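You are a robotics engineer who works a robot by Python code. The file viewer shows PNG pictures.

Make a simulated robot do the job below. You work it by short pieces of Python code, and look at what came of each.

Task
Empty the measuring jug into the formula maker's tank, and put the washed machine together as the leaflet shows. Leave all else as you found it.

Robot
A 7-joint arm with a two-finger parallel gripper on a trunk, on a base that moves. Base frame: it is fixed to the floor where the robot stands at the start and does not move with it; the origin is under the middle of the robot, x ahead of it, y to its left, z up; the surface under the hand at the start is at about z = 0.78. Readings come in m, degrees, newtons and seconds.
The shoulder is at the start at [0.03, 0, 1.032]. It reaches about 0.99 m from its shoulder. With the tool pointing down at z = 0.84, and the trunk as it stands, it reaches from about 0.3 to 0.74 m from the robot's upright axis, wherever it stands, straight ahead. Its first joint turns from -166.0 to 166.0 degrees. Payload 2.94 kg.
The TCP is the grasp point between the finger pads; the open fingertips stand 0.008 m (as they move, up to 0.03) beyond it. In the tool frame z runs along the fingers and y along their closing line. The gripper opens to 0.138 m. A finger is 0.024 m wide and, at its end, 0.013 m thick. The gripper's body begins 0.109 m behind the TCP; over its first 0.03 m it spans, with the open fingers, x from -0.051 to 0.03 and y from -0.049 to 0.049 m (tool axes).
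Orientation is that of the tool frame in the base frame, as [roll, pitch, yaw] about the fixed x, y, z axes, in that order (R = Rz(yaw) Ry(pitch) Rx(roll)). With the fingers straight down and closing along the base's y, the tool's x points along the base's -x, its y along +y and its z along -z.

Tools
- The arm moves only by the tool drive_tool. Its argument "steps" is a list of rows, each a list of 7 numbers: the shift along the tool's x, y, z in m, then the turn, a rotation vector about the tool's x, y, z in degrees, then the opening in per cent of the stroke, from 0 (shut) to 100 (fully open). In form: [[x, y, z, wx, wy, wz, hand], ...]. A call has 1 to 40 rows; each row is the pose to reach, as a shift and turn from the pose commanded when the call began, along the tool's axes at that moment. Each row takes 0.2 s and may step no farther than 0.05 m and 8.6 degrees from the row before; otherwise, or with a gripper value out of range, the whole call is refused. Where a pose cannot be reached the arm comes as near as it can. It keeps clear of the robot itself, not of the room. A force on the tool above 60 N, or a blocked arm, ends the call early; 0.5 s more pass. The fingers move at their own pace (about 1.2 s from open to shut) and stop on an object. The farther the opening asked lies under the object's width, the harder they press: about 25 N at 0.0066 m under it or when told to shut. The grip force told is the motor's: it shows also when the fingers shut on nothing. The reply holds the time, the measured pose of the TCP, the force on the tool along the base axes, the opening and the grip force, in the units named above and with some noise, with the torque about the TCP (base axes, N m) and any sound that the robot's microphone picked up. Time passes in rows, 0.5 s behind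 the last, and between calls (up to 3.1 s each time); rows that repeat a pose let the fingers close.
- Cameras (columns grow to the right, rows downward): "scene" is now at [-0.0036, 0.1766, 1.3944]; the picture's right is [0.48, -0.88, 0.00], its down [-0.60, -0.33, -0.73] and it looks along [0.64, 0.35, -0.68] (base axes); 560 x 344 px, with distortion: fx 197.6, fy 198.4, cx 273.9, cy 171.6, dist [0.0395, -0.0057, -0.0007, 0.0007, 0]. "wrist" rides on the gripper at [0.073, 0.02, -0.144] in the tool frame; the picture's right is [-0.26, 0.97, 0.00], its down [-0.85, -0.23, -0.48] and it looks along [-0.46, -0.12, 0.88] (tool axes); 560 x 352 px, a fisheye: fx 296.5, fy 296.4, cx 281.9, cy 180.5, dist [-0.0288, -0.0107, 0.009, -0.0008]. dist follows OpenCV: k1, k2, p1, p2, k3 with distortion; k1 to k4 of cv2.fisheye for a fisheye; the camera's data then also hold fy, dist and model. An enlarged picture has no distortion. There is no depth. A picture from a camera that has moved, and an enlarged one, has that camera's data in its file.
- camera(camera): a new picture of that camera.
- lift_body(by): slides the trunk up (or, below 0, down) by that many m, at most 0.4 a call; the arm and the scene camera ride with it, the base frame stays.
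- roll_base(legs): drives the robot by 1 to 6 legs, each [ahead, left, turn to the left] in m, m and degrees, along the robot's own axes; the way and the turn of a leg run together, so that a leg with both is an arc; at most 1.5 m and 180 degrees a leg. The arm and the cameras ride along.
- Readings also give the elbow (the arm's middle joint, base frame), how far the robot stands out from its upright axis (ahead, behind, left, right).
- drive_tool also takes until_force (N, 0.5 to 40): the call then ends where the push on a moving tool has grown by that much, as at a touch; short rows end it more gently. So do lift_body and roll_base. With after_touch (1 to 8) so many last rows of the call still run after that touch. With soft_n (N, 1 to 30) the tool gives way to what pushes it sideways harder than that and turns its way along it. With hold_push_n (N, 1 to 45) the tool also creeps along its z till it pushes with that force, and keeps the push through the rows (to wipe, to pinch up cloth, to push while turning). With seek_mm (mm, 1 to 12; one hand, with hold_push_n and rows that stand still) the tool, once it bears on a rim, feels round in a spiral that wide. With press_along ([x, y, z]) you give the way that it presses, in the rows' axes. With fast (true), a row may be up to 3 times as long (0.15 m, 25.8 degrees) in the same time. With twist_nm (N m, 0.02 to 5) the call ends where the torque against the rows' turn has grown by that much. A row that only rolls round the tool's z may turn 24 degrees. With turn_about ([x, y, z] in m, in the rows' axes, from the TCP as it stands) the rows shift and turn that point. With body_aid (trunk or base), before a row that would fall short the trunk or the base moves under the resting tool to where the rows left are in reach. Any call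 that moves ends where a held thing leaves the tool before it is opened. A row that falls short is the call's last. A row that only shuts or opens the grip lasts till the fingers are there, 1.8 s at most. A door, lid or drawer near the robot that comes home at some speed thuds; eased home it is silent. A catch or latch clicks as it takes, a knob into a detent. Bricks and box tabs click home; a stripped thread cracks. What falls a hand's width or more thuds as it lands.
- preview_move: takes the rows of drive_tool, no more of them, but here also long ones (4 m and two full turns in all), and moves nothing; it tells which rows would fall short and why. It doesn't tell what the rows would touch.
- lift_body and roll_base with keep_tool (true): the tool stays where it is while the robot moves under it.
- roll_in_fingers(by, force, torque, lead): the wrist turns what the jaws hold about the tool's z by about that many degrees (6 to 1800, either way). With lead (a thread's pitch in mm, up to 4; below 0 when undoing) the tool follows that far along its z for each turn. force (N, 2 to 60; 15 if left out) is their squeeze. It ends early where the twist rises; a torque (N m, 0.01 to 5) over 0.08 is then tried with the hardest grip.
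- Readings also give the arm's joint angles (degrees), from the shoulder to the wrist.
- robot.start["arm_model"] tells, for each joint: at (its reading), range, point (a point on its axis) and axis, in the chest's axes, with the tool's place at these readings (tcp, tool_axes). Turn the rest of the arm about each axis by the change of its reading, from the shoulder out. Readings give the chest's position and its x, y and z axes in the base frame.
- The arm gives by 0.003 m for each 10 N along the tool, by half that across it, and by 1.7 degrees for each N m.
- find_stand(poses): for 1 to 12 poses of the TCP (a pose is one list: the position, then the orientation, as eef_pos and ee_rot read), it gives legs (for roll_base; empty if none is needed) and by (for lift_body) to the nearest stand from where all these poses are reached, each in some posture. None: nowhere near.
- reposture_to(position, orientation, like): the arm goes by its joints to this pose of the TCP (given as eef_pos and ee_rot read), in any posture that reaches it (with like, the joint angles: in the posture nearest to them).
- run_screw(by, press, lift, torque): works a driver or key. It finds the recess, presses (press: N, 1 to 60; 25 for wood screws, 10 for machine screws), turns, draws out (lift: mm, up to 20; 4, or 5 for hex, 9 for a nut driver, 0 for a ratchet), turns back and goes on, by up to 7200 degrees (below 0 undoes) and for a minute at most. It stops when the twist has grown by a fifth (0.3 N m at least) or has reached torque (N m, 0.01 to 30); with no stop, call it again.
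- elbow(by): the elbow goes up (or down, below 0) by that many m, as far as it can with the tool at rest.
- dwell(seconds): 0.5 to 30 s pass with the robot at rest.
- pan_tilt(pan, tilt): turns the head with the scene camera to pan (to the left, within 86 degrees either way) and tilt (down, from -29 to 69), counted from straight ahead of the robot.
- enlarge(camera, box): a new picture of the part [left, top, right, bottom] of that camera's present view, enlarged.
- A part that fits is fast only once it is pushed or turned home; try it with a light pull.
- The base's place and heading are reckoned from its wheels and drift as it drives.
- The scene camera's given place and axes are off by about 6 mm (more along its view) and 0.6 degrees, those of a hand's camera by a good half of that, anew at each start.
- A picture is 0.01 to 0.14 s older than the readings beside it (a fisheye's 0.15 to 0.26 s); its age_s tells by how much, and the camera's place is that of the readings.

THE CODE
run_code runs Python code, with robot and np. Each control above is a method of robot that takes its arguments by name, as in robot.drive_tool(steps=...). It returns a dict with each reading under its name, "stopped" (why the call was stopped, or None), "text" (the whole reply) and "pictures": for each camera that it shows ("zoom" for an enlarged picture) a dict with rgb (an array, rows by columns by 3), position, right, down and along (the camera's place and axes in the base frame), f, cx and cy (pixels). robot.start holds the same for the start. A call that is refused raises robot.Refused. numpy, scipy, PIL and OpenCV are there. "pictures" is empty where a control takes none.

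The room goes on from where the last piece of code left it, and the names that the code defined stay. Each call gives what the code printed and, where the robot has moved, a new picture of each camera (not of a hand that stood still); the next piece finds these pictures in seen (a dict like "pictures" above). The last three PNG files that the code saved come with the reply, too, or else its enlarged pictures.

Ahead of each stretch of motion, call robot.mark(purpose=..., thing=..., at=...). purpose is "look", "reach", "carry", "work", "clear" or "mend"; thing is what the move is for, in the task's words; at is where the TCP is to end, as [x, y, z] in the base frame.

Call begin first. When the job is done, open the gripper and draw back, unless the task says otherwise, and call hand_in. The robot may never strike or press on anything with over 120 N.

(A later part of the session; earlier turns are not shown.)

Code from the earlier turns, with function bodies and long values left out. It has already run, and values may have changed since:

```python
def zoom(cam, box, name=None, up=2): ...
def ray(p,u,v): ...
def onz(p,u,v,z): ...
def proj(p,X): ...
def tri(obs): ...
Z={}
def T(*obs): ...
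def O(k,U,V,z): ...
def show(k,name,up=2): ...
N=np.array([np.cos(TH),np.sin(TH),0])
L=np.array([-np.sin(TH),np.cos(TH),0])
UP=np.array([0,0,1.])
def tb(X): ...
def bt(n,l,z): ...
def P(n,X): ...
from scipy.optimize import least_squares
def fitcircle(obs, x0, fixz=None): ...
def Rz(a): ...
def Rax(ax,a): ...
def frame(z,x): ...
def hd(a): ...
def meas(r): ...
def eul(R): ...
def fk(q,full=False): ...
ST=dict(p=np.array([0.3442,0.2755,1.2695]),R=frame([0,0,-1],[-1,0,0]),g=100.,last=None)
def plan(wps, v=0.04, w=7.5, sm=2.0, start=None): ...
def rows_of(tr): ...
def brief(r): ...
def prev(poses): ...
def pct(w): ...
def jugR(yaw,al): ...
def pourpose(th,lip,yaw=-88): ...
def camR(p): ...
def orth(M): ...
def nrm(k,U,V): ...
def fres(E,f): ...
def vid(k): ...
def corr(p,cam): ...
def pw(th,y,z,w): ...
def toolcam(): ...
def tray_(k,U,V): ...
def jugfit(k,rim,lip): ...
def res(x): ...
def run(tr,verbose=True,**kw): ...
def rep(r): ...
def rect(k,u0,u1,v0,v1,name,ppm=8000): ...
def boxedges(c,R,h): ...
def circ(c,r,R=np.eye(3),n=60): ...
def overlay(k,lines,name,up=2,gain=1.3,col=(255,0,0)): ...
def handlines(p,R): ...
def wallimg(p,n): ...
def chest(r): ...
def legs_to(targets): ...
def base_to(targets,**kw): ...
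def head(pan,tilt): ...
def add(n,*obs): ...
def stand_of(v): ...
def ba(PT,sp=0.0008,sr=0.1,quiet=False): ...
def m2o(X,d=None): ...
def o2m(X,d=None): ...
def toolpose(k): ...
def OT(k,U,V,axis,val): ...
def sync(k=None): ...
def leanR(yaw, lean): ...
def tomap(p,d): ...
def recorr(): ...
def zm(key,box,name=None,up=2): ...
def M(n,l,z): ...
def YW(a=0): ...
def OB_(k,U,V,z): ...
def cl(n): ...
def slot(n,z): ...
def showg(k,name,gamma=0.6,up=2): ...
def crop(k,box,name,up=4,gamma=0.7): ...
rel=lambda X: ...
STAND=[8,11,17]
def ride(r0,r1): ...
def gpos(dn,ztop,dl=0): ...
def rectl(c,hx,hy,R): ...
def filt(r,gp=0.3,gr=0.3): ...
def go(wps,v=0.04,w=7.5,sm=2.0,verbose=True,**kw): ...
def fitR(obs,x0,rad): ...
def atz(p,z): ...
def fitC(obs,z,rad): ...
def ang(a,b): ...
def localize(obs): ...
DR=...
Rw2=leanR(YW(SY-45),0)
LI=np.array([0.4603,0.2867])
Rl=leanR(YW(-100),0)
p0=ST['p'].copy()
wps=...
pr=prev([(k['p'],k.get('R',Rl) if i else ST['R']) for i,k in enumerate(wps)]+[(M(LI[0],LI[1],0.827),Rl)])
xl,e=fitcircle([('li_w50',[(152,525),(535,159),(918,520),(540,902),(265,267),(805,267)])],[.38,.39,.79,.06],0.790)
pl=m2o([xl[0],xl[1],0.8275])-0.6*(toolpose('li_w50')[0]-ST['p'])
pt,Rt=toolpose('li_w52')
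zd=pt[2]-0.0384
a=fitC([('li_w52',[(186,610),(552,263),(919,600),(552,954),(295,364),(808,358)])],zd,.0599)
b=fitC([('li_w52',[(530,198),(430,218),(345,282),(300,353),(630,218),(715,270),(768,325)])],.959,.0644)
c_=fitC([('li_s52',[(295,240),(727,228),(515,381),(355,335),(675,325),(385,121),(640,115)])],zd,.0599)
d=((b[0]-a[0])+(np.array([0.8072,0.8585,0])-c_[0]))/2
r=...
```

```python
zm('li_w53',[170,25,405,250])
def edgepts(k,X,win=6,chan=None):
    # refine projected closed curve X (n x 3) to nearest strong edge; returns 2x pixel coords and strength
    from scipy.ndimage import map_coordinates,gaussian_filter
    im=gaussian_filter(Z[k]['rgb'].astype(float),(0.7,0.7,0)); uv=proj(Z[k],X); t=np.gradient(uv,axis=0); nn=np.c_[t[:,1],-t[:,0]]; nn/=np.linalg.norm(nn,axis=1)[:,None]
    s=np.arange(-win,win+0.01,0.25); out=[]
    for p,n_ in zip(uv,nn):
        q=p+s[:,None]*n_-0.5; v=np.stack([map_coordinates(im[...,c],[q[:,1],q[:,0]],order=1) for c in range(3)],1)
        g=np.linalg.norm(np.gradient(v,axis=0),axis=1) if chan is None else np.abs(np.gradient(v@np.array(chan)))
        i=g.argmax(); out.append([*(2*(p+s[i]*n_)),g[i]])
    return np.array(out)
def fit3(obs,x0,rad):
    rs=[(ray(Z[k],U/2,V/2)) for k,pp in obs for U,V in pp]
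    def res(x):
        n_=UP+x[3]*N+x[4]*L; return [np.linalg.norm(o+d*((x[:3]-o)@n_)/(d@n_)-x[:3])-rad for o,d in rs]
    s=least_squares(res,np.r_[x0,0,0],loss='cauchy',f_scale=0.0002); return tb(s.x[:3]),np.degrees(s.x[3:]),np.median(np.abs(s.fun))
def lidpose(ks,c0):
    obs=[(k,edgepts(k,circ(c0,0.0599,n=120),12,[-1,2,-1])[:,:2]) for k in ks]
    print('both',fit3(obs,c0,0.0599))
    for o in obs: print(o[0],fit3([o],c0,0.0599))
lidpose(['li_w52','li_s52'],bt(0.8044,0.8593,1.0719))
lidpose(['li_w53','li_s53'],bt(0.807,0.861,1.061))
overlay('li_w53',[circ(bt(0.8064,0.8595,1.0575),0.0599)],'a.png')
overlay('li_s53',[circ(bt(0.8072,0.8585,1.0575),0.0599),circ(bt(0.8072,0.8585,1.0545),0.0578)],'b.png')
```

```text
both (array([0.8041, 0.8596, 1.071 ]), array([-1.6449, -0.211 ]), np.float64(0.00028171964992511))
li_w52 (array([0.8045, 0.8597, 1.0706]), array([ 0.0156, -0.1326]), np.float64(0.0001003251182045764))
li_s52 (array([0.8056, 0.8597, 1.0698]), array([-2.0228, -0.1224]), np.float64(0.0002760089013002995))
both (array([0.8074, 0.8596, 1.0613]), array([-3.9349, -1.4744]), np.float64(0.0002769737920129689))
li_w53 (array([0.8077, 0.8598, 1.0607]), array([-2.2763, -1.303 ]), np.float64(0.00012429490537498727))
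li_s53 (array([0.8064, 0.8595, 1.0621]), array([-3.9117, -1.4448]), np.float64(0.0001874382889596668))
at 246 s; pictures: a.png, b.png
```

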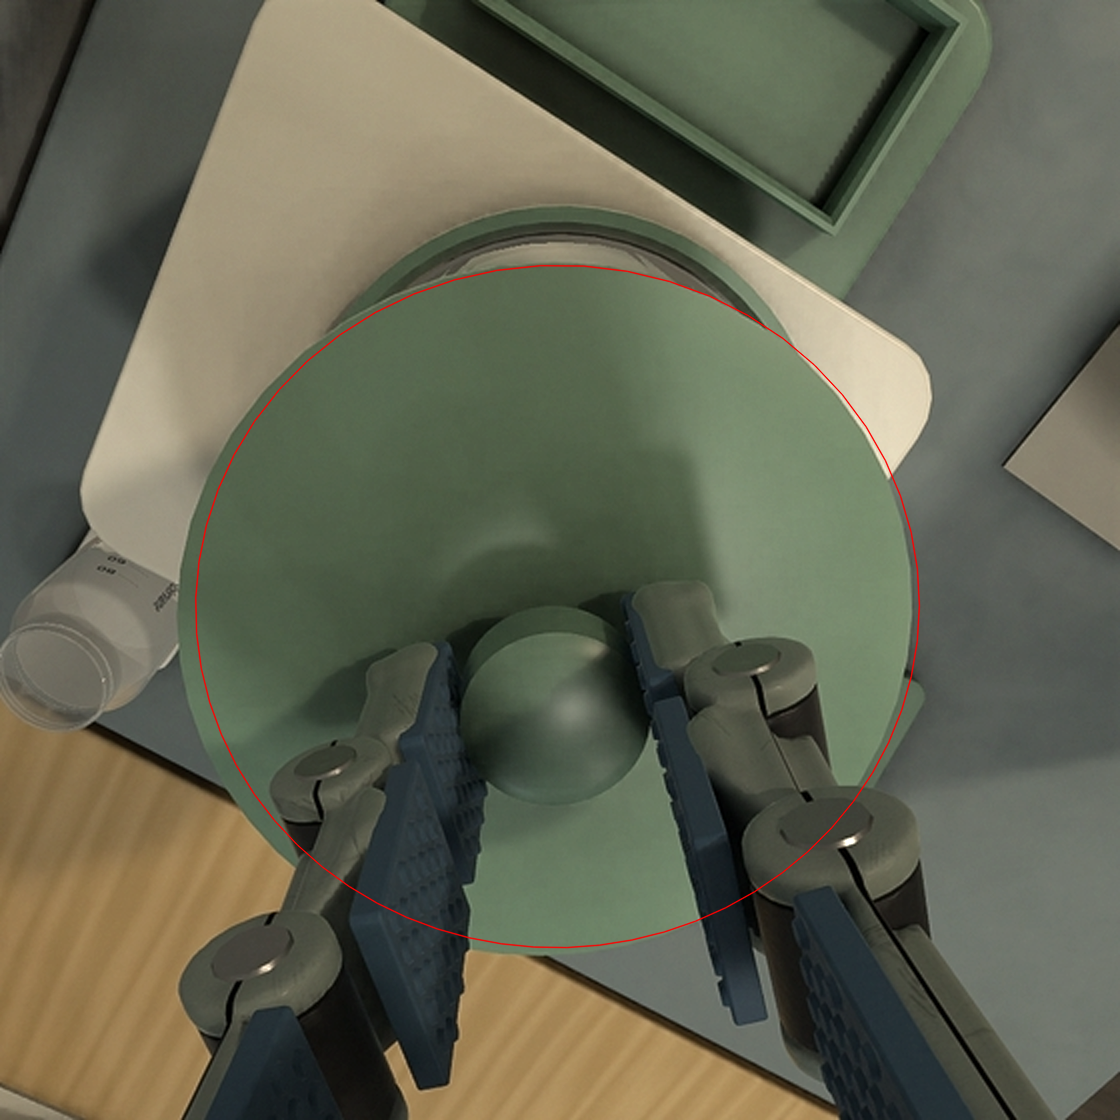

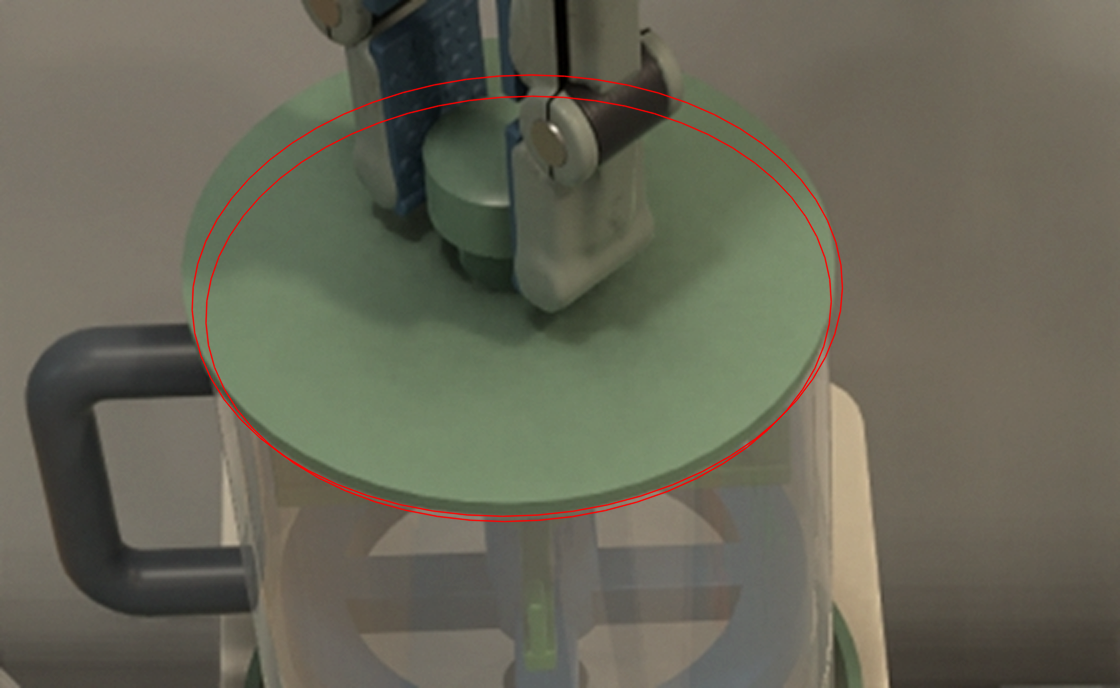

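```python
robot.mark(purpose="work", thing="powder container lid", at=M(0.806,0.859,1.095).tolist())
p1=ST['p']+bt(-0.0018,-0.0015,0)
r=go([dict(p=p1+UP*0.0012,v=0.0012),dict(p=p1-UP*0.020,v=0.0015)],sm=0,until_force=12)
print(tb(o2m(meas(r)[0])))
zm('li_s54',[236,70,282,104],'b.png'); zm('li_w54',[170,25,405,250])
lidpose(['li_w54','li_s54'],bt(0.8065,0.859,meas(r)[0][2]-0.0384))
```

```text
clock: 248.8 | eef_pos: [0.5848, 1.0302, 1.0973] | ee_rot: [-179.8, -0.1, -29.7] | contact_force: [0.4, 2.6, 2.4] | wrist_torque: [-0.03, 0.07, 0.02] | opening: 0.0279 | finger_force: 22.9 | joint angles: [-5.2, 48.3, 26.5, 63.3, -20.5, 72.4, -108.4] | trunk travel left (down, up): [-0.448, 0.006] | robot x, y, heading: [0.0191, 0.7039, 11.8] | stands out: [0.682, 0.283, 0.283, 0.283] | chest position: [0.0175, 0.7033, 1.2272] | stopped in row 11: the force on the tool changed by as much as was asked; the commanded pose now lies on the row's line, as far along as the tool got
   cmd [0.586  1.03   1.0973] err [-0.0012  0.0002  0.    ] [ 0.15 -0.2   0.18]
[0.8056 0.8585 1.0973]
both (array([0.8063, 0.8577, 1.0587]), array([-1.995 , -0.4553]), np.float64(0.00025885580599918287))
li_w54 (array([0.8065, 0.8579, 1.0596]), array([-0.0226, -0.4248]), np.float64(9.478295424580202e-05))
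li_s54 (array([0.8047, 0.8574, 1.0598]), array([-1.7431, -0.4137]), np.float64(0.00017616116024272988))
at 249 s; pictures: scene, wrist, b.png
```

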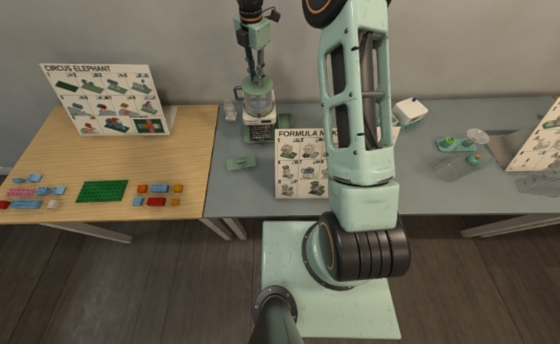

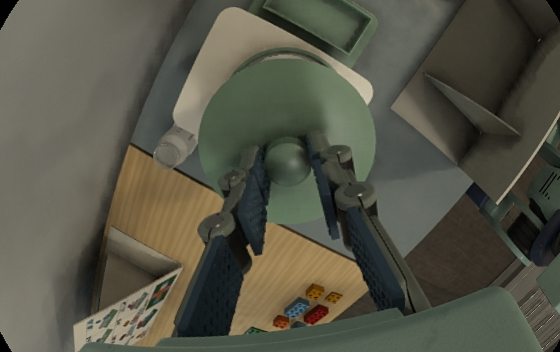

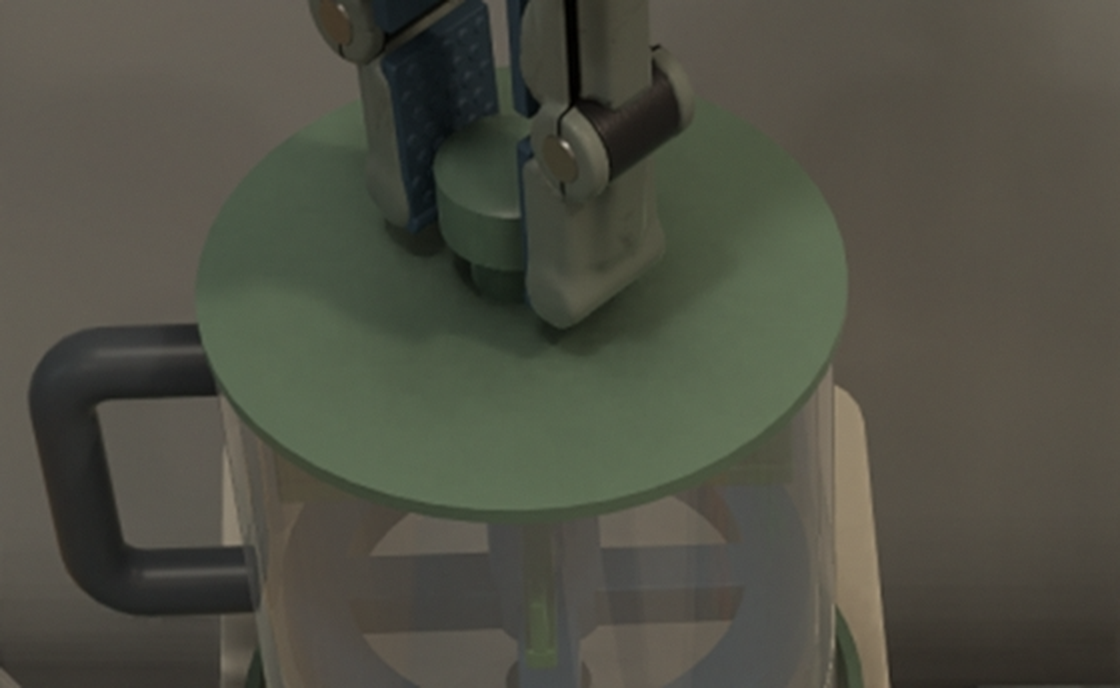

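```python
p1=ST['p']+bt(0.0004,0.0006,0)
r=go([dict(p=p1-UP*0.022,v=0.002)],sm=0,until_force=26)
print(tb(o2m(meas(r)[0])))
zm('li_s55',[236,70,282,104],'b.png'); zm('li_w55',[170,25,405,250])
lidpose(['li_w55','li_s55'],bt(0.8065,0.859,meas(r)[0][2]-0.0384))
```

```text
clock: 251.7 | eef_pos: [0.5852, 1.0314, 1.0909] | ee_rot: [-179.2, -0.6, -29.8] | contact_force: [-0.4, 1.6, 24.9] | wrist_torque: [0.0, 0.03, 0.04] | opening: 0.0272 | finger_force: 22.9 | joint angles: [-5.3, 48.8, 26.3, 64.2, -20.9, 70.6, -108.1] | trunk travel left (down, up): [-0.448, 0.006] | robot x, y, heading: [0.0192, 0.7039, 11.8] | stands out: [0.68, 0.283, 0.283, 0.283] | chest position: [0.0173, 0.7036, 1.2272] | heard: snap
   cmd [0.5863 1.0307 1.0753] err [-0.0011  0.0007  0.0156] [ 0.42 -0.93  0.08]
[0.8062 0.8595 1.0909]
both (array([0.8061, 0.8588, 1.0572]), array([-1.6079, -0.3081]), np.float64(0.00039698104607959264))
li_w55 (array([0.8064, 0.8594, 1.0574]), array([ 0.0799, -0.2147]), np.float64(0.00010615319666948397))
li_s55 (array([0.805 , 0.8585, 1.0582]), array([-1.5568, -0.153 ]), np.float64(0.00023062988716265886))
at 252 s; pictures: scene, wrist, b.png
```

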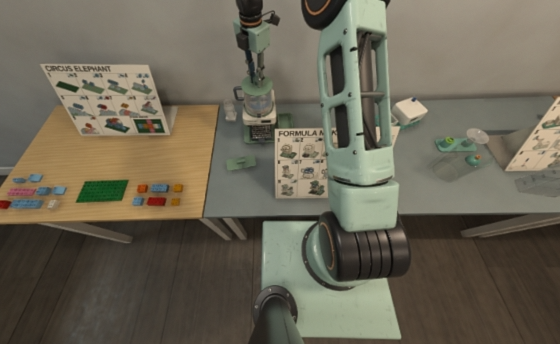

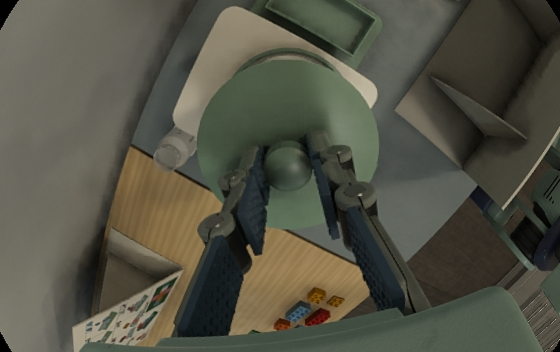

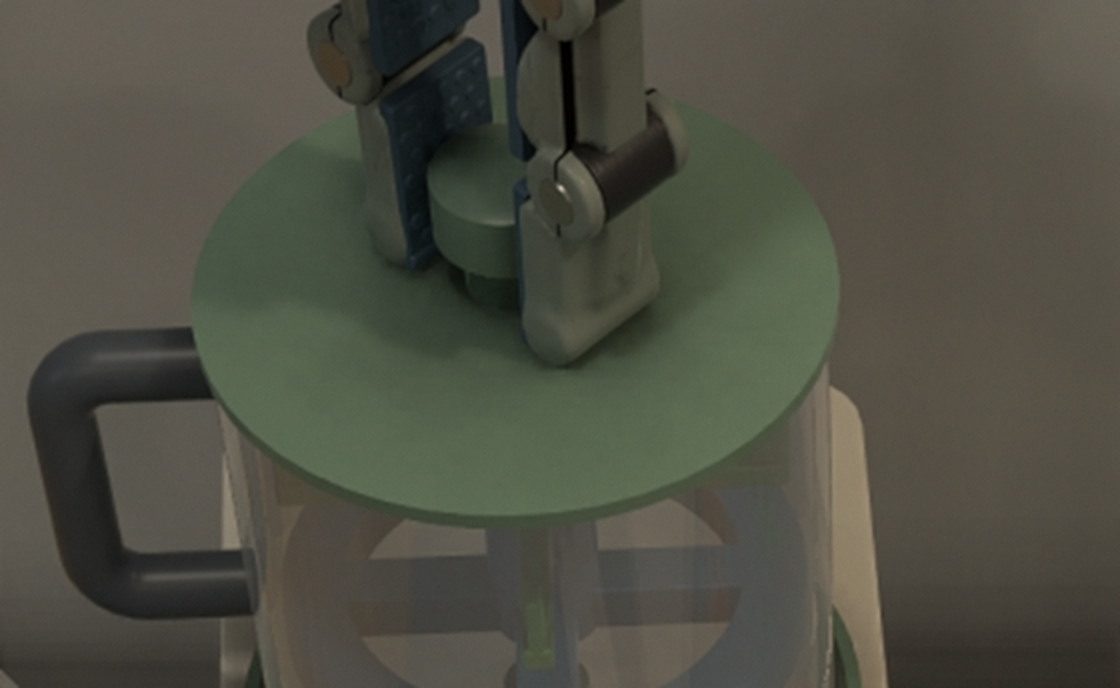

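```python
ph=atz(ST['p'],1.0915)
r=go([dict(p=ph,v=0.006),dict(p=ph+UP*0.005,v=0.0015)],sm=0)
print(tb(o2m(meas(r)[0])))
zm('li_s56',[228,70,292,128],'b.png')
```

```text
clock: 253.4 | eef_pos: [0.585, 1.0315, 1.0951] | ee_rot: [179.8, -0.2, -29.7] | contact_force: [0.2, -0.3, -1.2] | wrist_torque: [-0.02, -0.06, 0.0] | opening: 0.0272 | finger_force: 21.8 | joint angles: [-5.5, 48.6, 26.3, 63.0, -20.7, 72.8, -108.4] | trunk travel left (down, up): [-0.448, 0.006] | robot x, y, heading: [0.0191, 0.7039, 11.8] | stands out: [0.682, 0.283, 0.283, 0.283] | chest position: [0.0197, 0.7037, 1.2274]
   cmd [0.5863 1.0307 1.0965] err [-0.0013  0.0008 -0.0014] [-0.25 -0.09  0.18]
[0.8061 0.8597 1.0951]
at 253 s; pictures: scene, wrist, b.png
```

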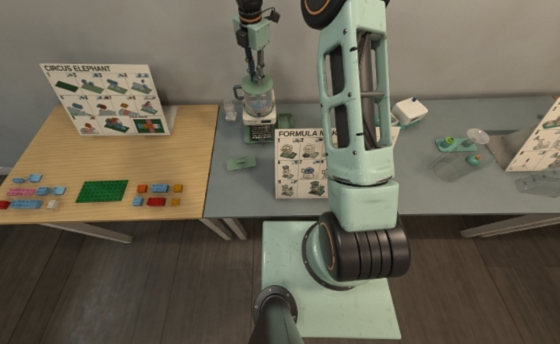

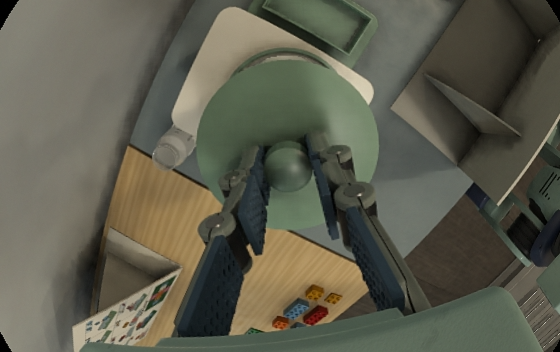

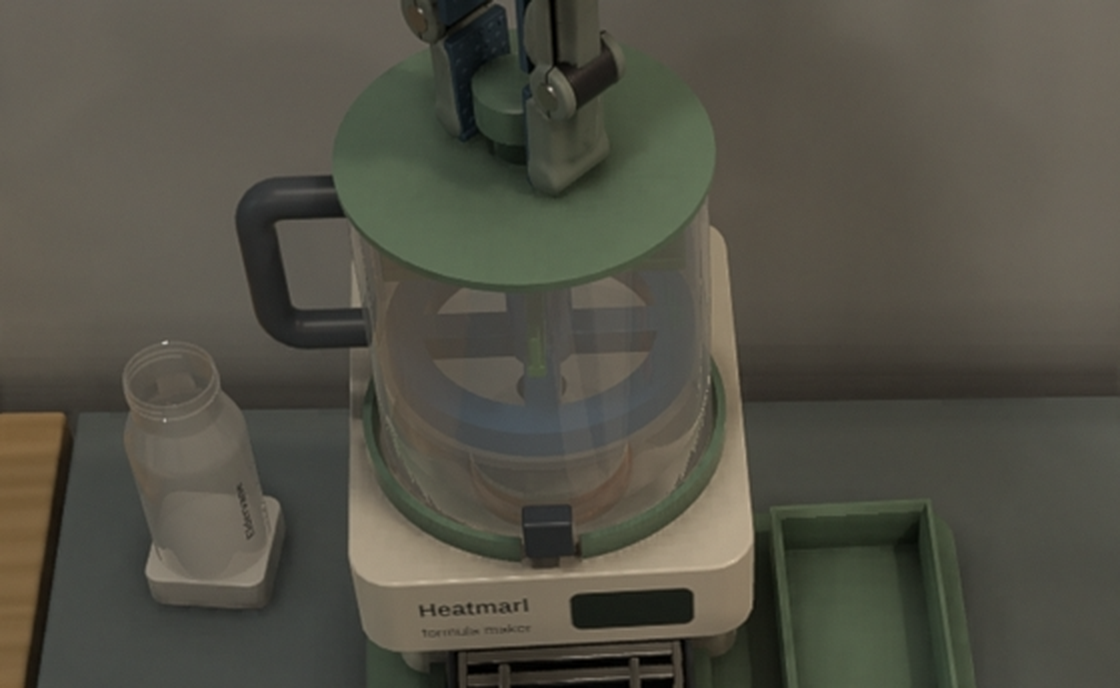

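```python
r=go([dict(p=ph-UP*0.008)],v=0.002,sm=0,until_force=8)
p0=ST['p'].copy(); Rt_=leanR(YW(-191.8),0); c,h=chest(r)
robot.mark(purpose="clear", thing="powder container lid", at=(p0+UP*0.05).tolist())
r=run([(p0,ST['R'],pct(0.042))],verbose=False)
TK=tb([0.5205,-0.146,0.928]); print(TK)
robot.mark(purpose="reach", thing="tank", at=M(TK[0],TK[1],0.908).tolist())
wps=[dict(p=p0+UP*0.05,v=0.018),dict(p=M(0.74,0.58,1.15),R=leanR(YW(-115),0),g=70),dict(p=np.r_[(c+hd(h)*0.37+hd(h+90)*-0.40)[:2],1.12],R=Rz(h-13.5)@Rt_,g=100)]
r=go(wps,w=8)
zm('li_s57',[228,70,292,128],'b.png')
r=base_to([(M(0.10,0.137,0),13.5)])
STAND.append(58); DR=np.vstack([DR,DR[-1]])
zm('tk_w58',[130,0,440,260],'a.png')
```

```text
clock: 255.4 | eef_pos: [0.5857, 1.0314, 1.0899] | ee_rot: [179.9, -0.2, -29.6] | contact_force: [-0.5, -0.9, 0.0] | wrist_torque: [0.09, -0.18, -0.02] | opening: 0.0272 | finger_force: 22.0 | joint angles: [-5.5, 48.9, 26.3, 63.6, -20.8, 71.7, -108.2] | trunk travel left (down, up): [-0.448, 0.006] | robot x, y, heading: [0.0192, 0.7039, 11.8] | stands out: [0.682, 0.283, 0.283, 0.283] | chest position: [0.0195, 0.7036, 1.2273] | stopped in row 7: the force on the tool changed by as much as was asked; the commanded pose now lies on the row's line, as far along as the tool got
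   cmd [0.5861 1.0308 1.0899] err [-0.0004  0.0006 -0.    ] [-0.1  -0.11  0.23]
[ 0.472  -0.2635  0.928 ]
clock: 261.7 | eef_pos: [0.4644, 0.3895, 1.1176] | ee_rot: [-179.8, 0.2, 179.7] | contact_force: [-0.3, 0.3, -0.2] | wrist_torque: [0.01, -0.01, 0.0] | opening: 0.138 | finger_force: 0.0 | joint angles: [40.9, 28.7, -11.8, 90.6, 6.4, 61.1, -42.2] | trunk travel left (down, up): [-0.448, 0.006] | robot x, y, heading: [0.0192, 0.7039, 11.8] | stands out: [0.423, 0.283, 0.283, 0.492] | chest position: [0.0195, 0.7036, 1.2274]
   cmd [0.4641 0.3886 1.12  ] err [ 0.0003  0.0009 -0.0024] [-0.2  -0.2  -0.21]
legs [[-0.075 -0.534  1.577]]
clock: 266.9 | eef_pos: [0.5195, -0.132, 1.1184] | ee_rot: [-179.6, 0.2, -178.7] | contact_force: [-0.3, 0.0, 0.4] | wrist_torque: [0.0, -0.02, 0.01] | opening: 0.138 | finger_force: 0.1 | joint angles: [40.8, 28.6, -11.8, 90.6, 6.3, 61.1, -42.1] | trunk travel left (down, up): [-0.448, 0.006] | robot x, y, heading: [0.0683, 0.1704, 13.5] | stands out: [0.424, 0.283, 0.283, 0.491] | chest position: [0.0672, 0.172, 1.2287]
   cmd [ 0.5193 -0.1327  1.1202] err [ 0.0002  0.0007 -0.0018] [-0.35 -0.16  0.01]
   stand [0.1055 0.1516 1.2287] 13.349766456512887
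at 267 s; pictures: scene, wrist, b.png, a.png
```

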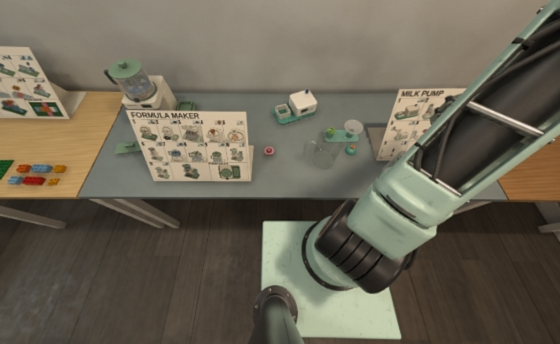

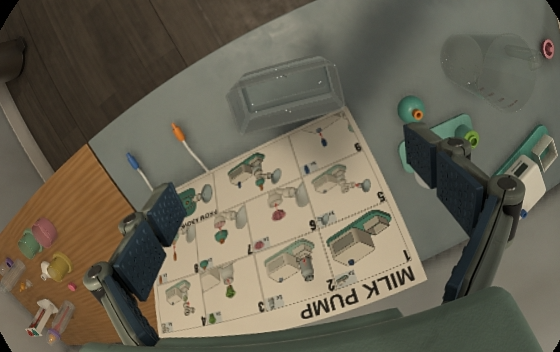

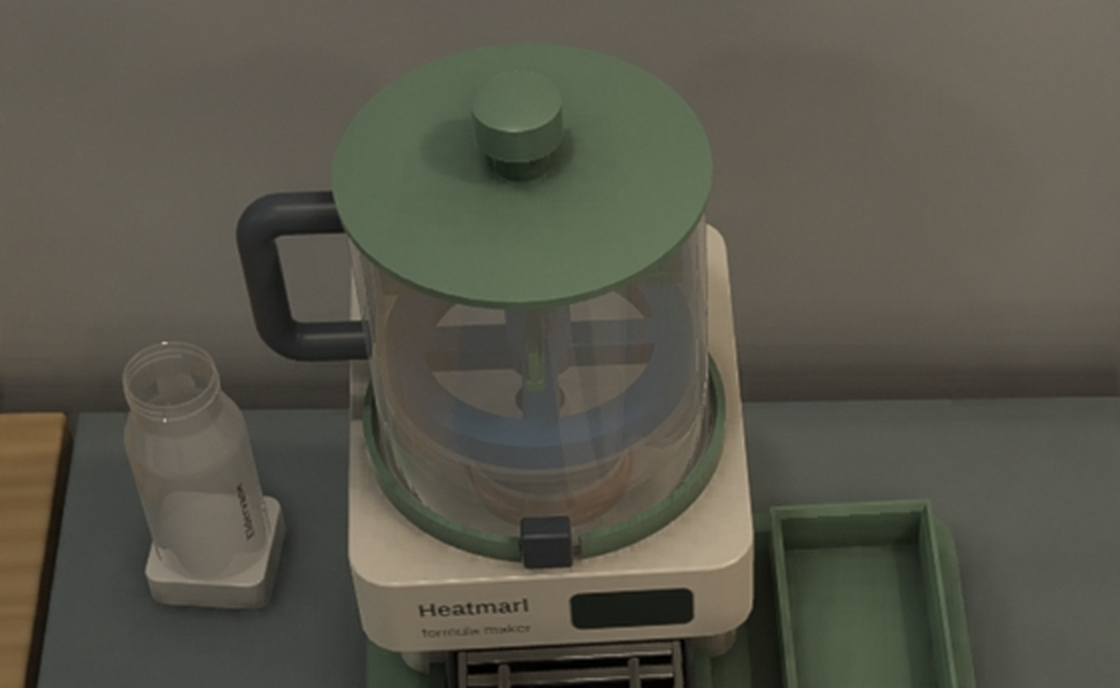

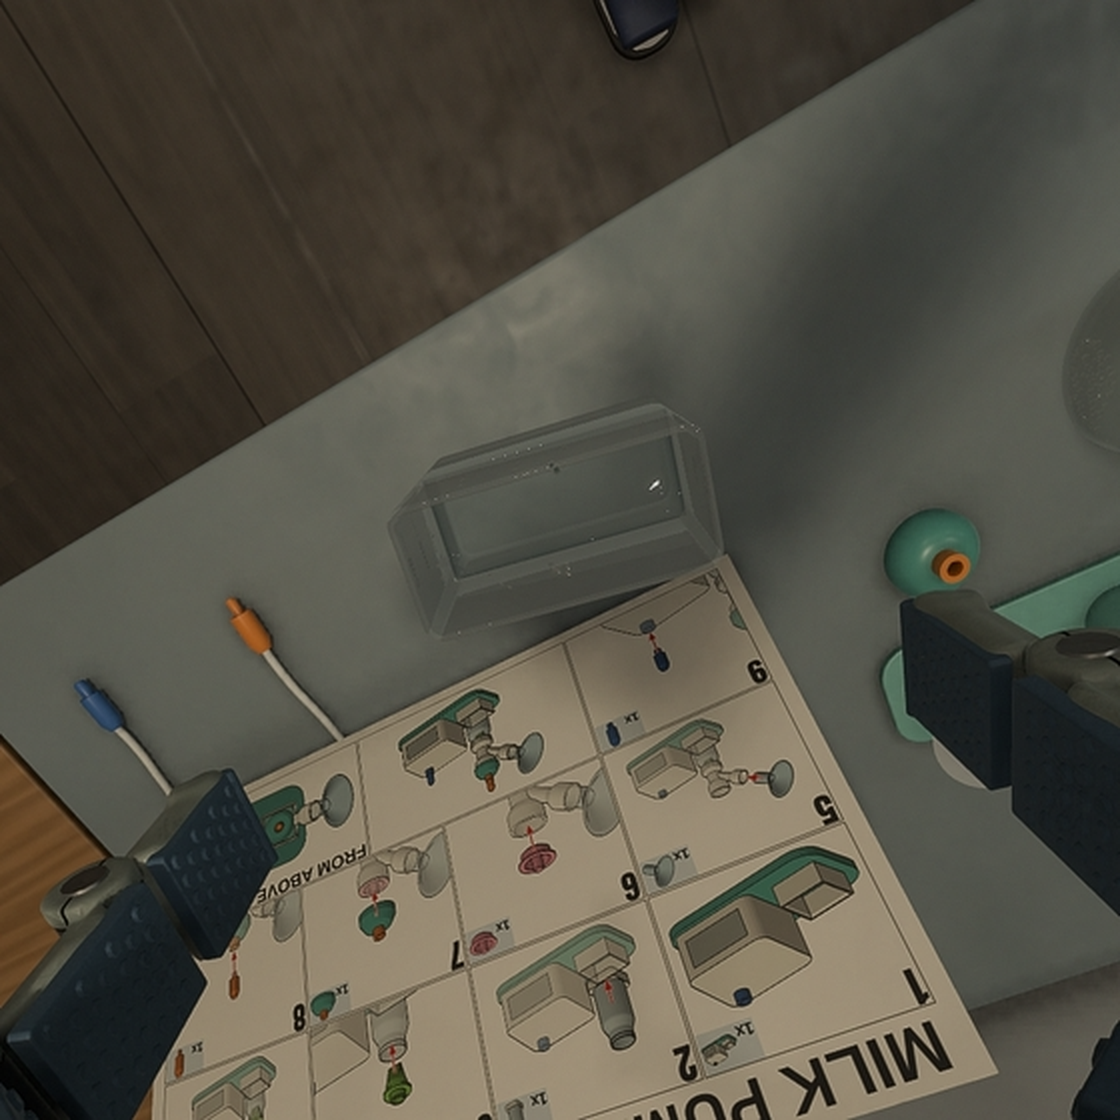

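```python
import inspect
localize([('nub','tk_w58',955,568),('l2BL','tk_w58',729,555),('l2TL','tk_w58',998,1073)])
cs=[OB_('tk_w58',U,V,0.928) for U,V in [(388,520),(702,422),(724,560),(432,640)]]
print(np.array(cs), np.mean(cs,0))
print(TK)
TKm=bt(TK[0],TK[1],0.928) if len(TK)==2 else TK
overlay('tk_w58',[rectl(bt(0.472,-0.2635,0.928),0.0655,0.029,Rz(13.5-101.8)),rectl(bt(0.472,-0.2635,0.781),0.0655,0.029,Rz(13.5-101.8))],'a.png')
print(tb(o2m(ST['p'])))
```

```text
drift [-0.0003  0.0132 -0.0653] [0.0006 0.0008 0.0005]
[[ 0.4331 -0.3203  0.928 ]
 [ 0.4572 -0.1936  0.928 ]
 [ 0.5104 -0.2054  0.928 ]
 [ 0.485  -0.3309  0.928 ]] [ 0.4714 -0.2625  0.928 ]
[ 0.472  -0.2635  0.928 ]
[ 0.4718 -0.2634  1.1202]
at 267 s; pictures: a.png
```

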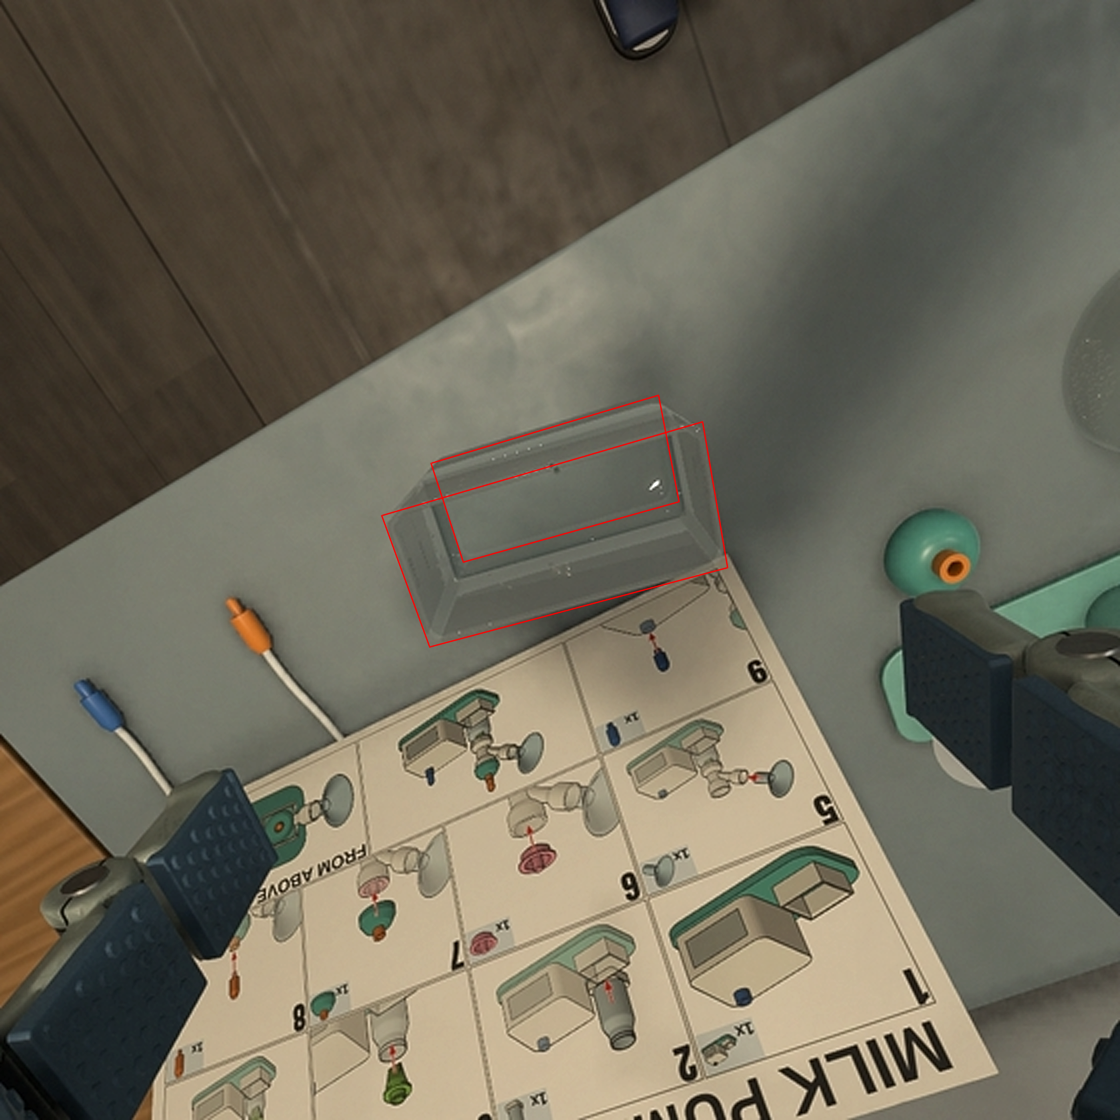

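```python
tkp=M(0.4716,-0.263,0.908)
robot.mark(purpose='reach',thing='tank',at=list(map(float,tkp)))
Rt_=leanR(YW(-191.5),0)
r=go([dict(p=atz(tkp,0.952),R=Rt_,g=100)],v=0.035)
zm('tk_w59',[100,0,460,352],'a.png')
overlay('tk_w59',[rectl(bt(0.4716,-0.263,0.928),0.0655,0.029,Rz(13.5-101.5))],'b.png')
```

```text
clock: 268.7 | eef_pos: [0.52, -0.1323, 0.9482] | ee_rot: [-179.8, 0.0, -178.3] | contact_force: [0.7, -0.7, -0.2] | wrist_torque: [0.02, 0.0, 0.01] | opening: 0.138 | finger_force: 0.1 | joint angles: [42.8, 44.0, -8.9, 95.9, 9.2, 40.6, -44.6] | trunk travel left (down, up): [-0.448, 0.006] | robot x, y, heading: [0.0683, 0.1703, 13.4] | stands out: [0.426, 0.283, 0.283, 0.492] | chest position: [0.0672, 0.1715, 1.2287]
   cmd [ 0.519  -0.1323  0.952 ] err [ 0.001   0.     -0.0038] [-0.2  -0.01 -0.23]
at 269 s; pictures: scene, wrist, a.png, b.png
```

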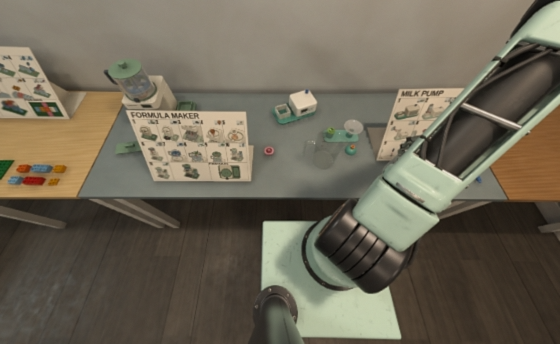

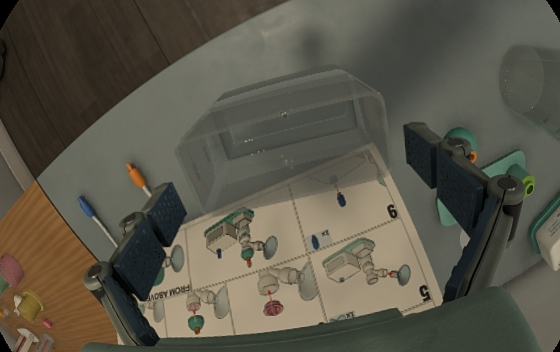

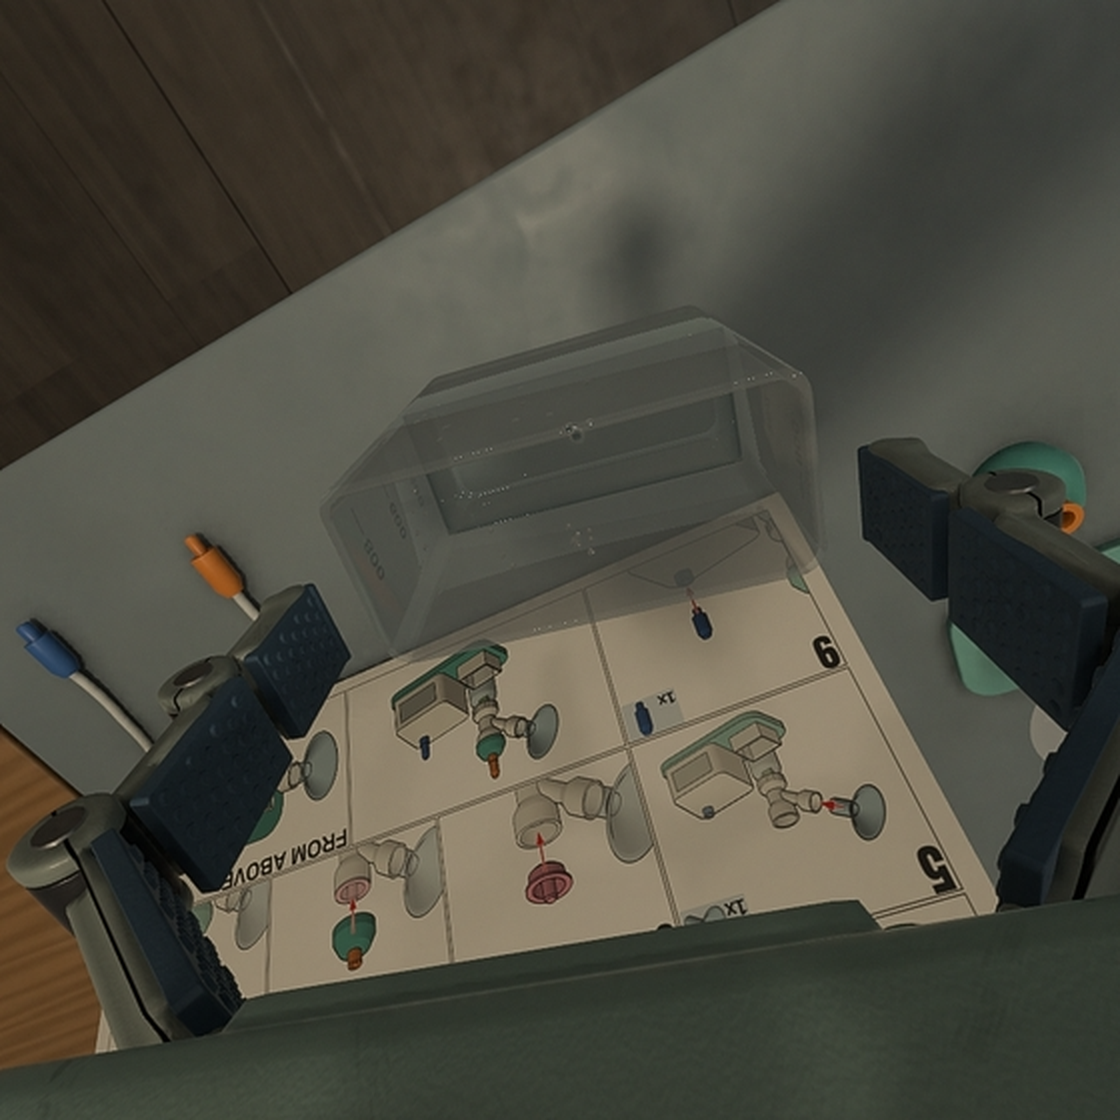

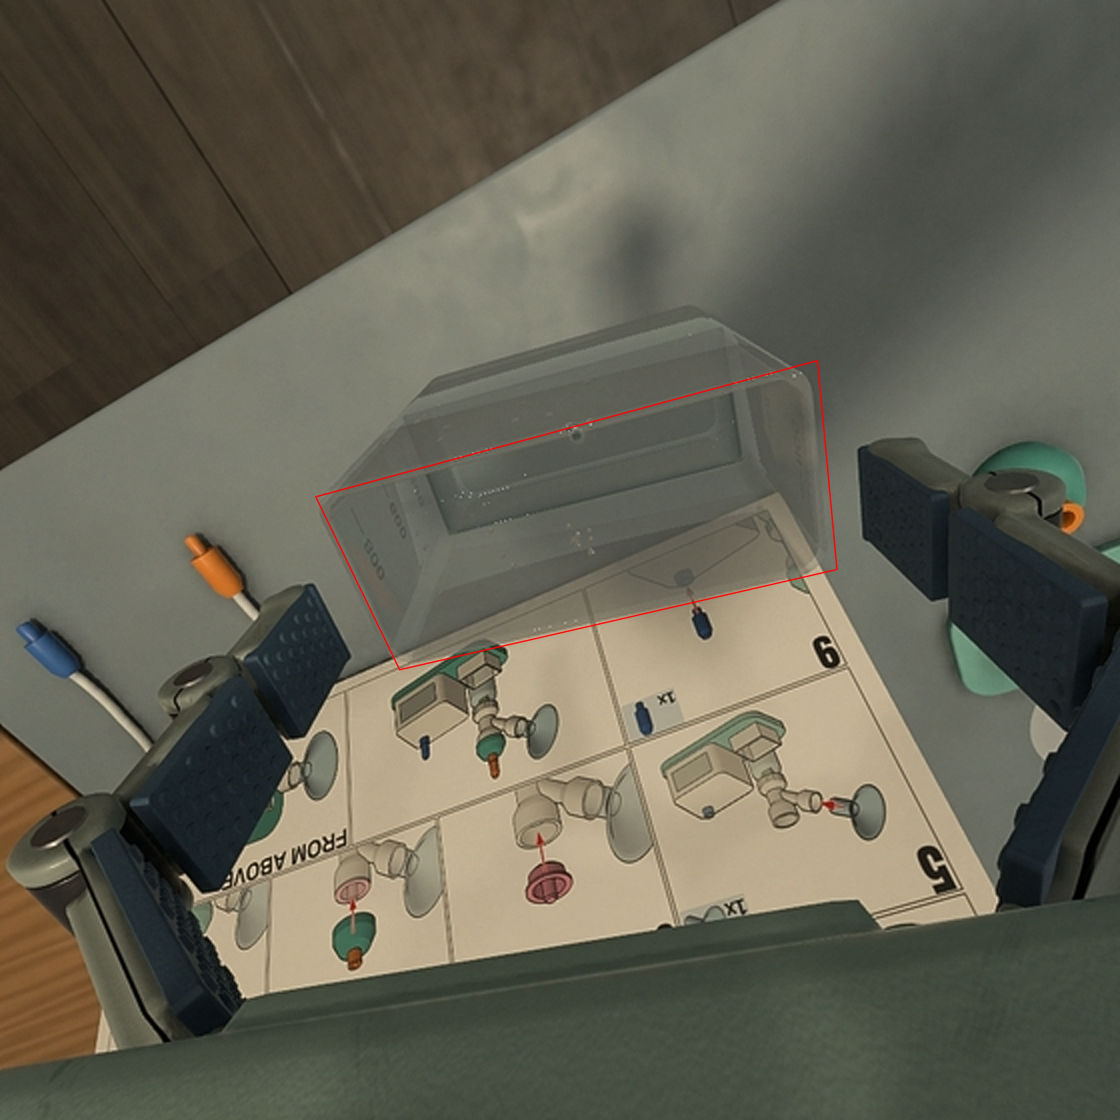

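```python
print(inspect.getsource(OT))
k='tk_w59'
pT,RT=toolpose(k)
print(pT)
zt=pT[2]-0.928
for nm,(U,V) in dict(L1=(321,515),L2=(385,650),R1=(811,390),R2=(822,550),F1=(345,487),F2=(780,368),B1=(420,660),B2=(800,575)).items():
    print(nm,OT(k,U,V,zt))
for nm,(U,V) in dict(fl1=(313,585),fl2=(350,652),fr1=(859,447),fr2=(863,535)).items():
    print(nm,OT(k,U,V,0.008))
```

```text
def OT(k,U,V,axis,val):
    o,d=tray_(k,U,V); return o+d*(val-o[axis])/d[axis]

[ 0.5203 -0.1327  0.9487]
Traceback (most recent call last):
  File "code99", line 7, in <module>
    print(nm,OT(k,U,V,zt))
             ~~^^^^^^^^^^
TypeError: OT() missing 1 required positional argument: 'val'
at 269 s; pictures: none, as the robot has not moved
```

```python
for nm,(U,V) in dict(L1=(321,515),L2=(385,650),R1=(811,390),R2=(822,550),F1=(345,487),F2=(780,368),B1=(420,660),B2=(800,575)).items():
    print(nm,OT(k,U,V,2,zt))
for nm,(U,V) in dict(fl1=(313,585),fl2=(350,652),fr1=(859,447),fr2=(863,535)).items():
    print(nm,OT(k,U,V,2,0.008))
```

```text
L1 [ 0.0248 -0.0659  0.0207]
L2 [-0.0202 -0.0662  0.0207]
R1 [0.0238 0.0638 0.0207]
R2 [-0.0206  0.0627  0.0207]
F1 [ 0.0304 -0.0564  0.0207]
F2 [0.031  0.0571 0.0207]
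B1 [-0.0263 -0.0574  0.0207]
B2 [-0.0268  0.0561  0.0207]
fl1 [ 0.0109 -0.07    0.008 ]
fl2 [-0.0111 -0.0694  0.008 ]
fr1 [0.0114 0.0697 0.008 ]
fr2 [-0.0118  0.0694  0.008 ]
at 269 s; pictures: none, as the robot has not moved
```

```python
tkp=atz(ST['p']+ST['R']@np.array([0.002,-0.0014,0]),0.910)
r=go([dict(p=atz(tkp,0.945)),dict(p=tkp)],v=0.006,sm=1,until_force=4)
print(r['stopped'])
if not r['stopped']:
    r=run([(ST['p'],ST['R'],pct(0.118))])
zm('tk_w60',[100,0,460,352],'a.png')
```

```text
clock: 270.9 | eef_pos: [0.5187, -0.1329, 0.9085] | ee_rot: [-179.8, 0.0, -178.3] | contact_force: [-0.1, 0.3, -0.3] | wrist_torque: [-0.03, 0.0, 0.01] | opening: 0.138 | finger_force: 0.1 | joint angles: [43.7, 48.3, -8.0, 96.0, 9.8, 36.2, -45.4] | trunk travel left (down, up): [-0.448, 0.006] | robot x, y, heading: [0.0683, 0.1703, 13.4] | stands out: [0.422, 0.283, 0.283, 0.492] | chest position: [0.0672, 0.1715, 1.2287]
   cmd [ 0.5173 -0.1338  0.91  ] err [ 0.0014  0.0009 -0.0015] [-0.15 -0.   -0.18]
None
clock: 271.4 | eef_pos: [0.5188, -0.1334, 0.9087] | ee_rot: [-179.9, 0.1, -178.3] | contact_force: [1.4, -1.5, 0.0] | mean force: [0.54, -0.06, -0.1] | wrist_torque: [0.27, -0.03, -0.03] | opening: 0.13 | finger_force: 24.9 | joint angles: [43.9, 48.3, -7.9, 96.0, 9.9, 36.3, -45.5] | trunk travel left (down, up): [-0.448, 0.006] | robot x, y, heading: [0.0683, 0.1703, 13.5] | stands out: [0.422, 0.283, 0.283, 0.489] | chest position: [0.0674, 0.1715, 1.2287]
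   cmd [ 0.5173 -0.1338  0.91  ] err [ 0.0015  0.0004 -0.0013] [-0.05 -0.1  -0.18]
at 271 s; pictures: scene, wrist, a.png
```

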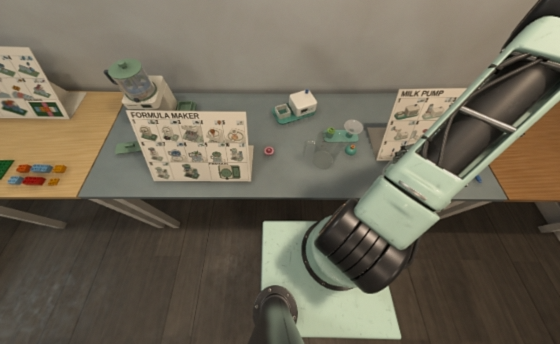

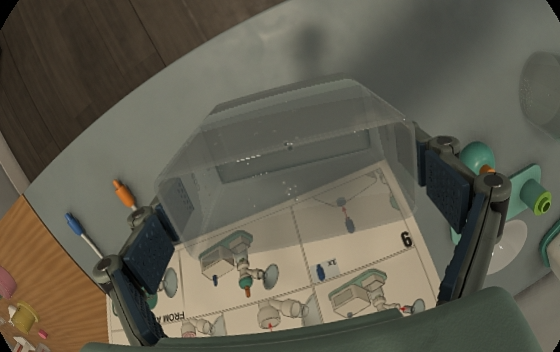

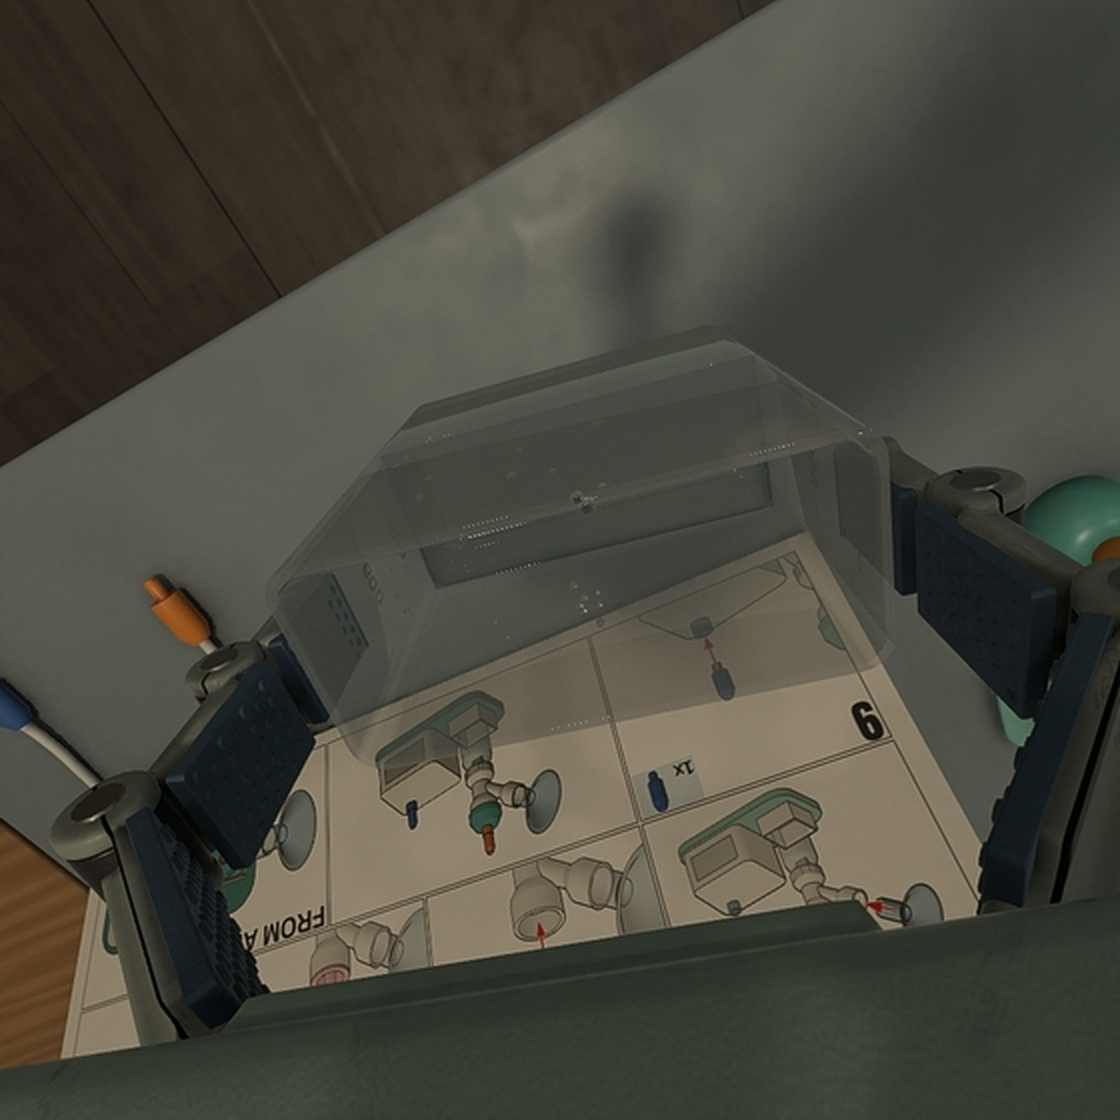

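```python
c,h=chest(ST['last']); cs=tb(o2m(c)); print(cs,h)
Rt2=leanR(YW(-87.6),0)
rel=np.array([0.8271-0.18,0.7376-0.68])
pA=M(cs[0]+rel[0],cs[1]+rel[1]-0.02,1.19)
pB=M(cs[0]+rel[0],cs[1]+rel[1],0.91)
prev([(atz(ST['p'],1.10),ST['R']),(M(0.50,-0.15,1.21),leanR(YW(-170),0)),(pA,Rt2),(pB,Rt2)])
```

```text
[0.1029 0.1374 1.2287] 13.349766456512887
every row is in reach
at 271 s; pictures: scene, wrist
```

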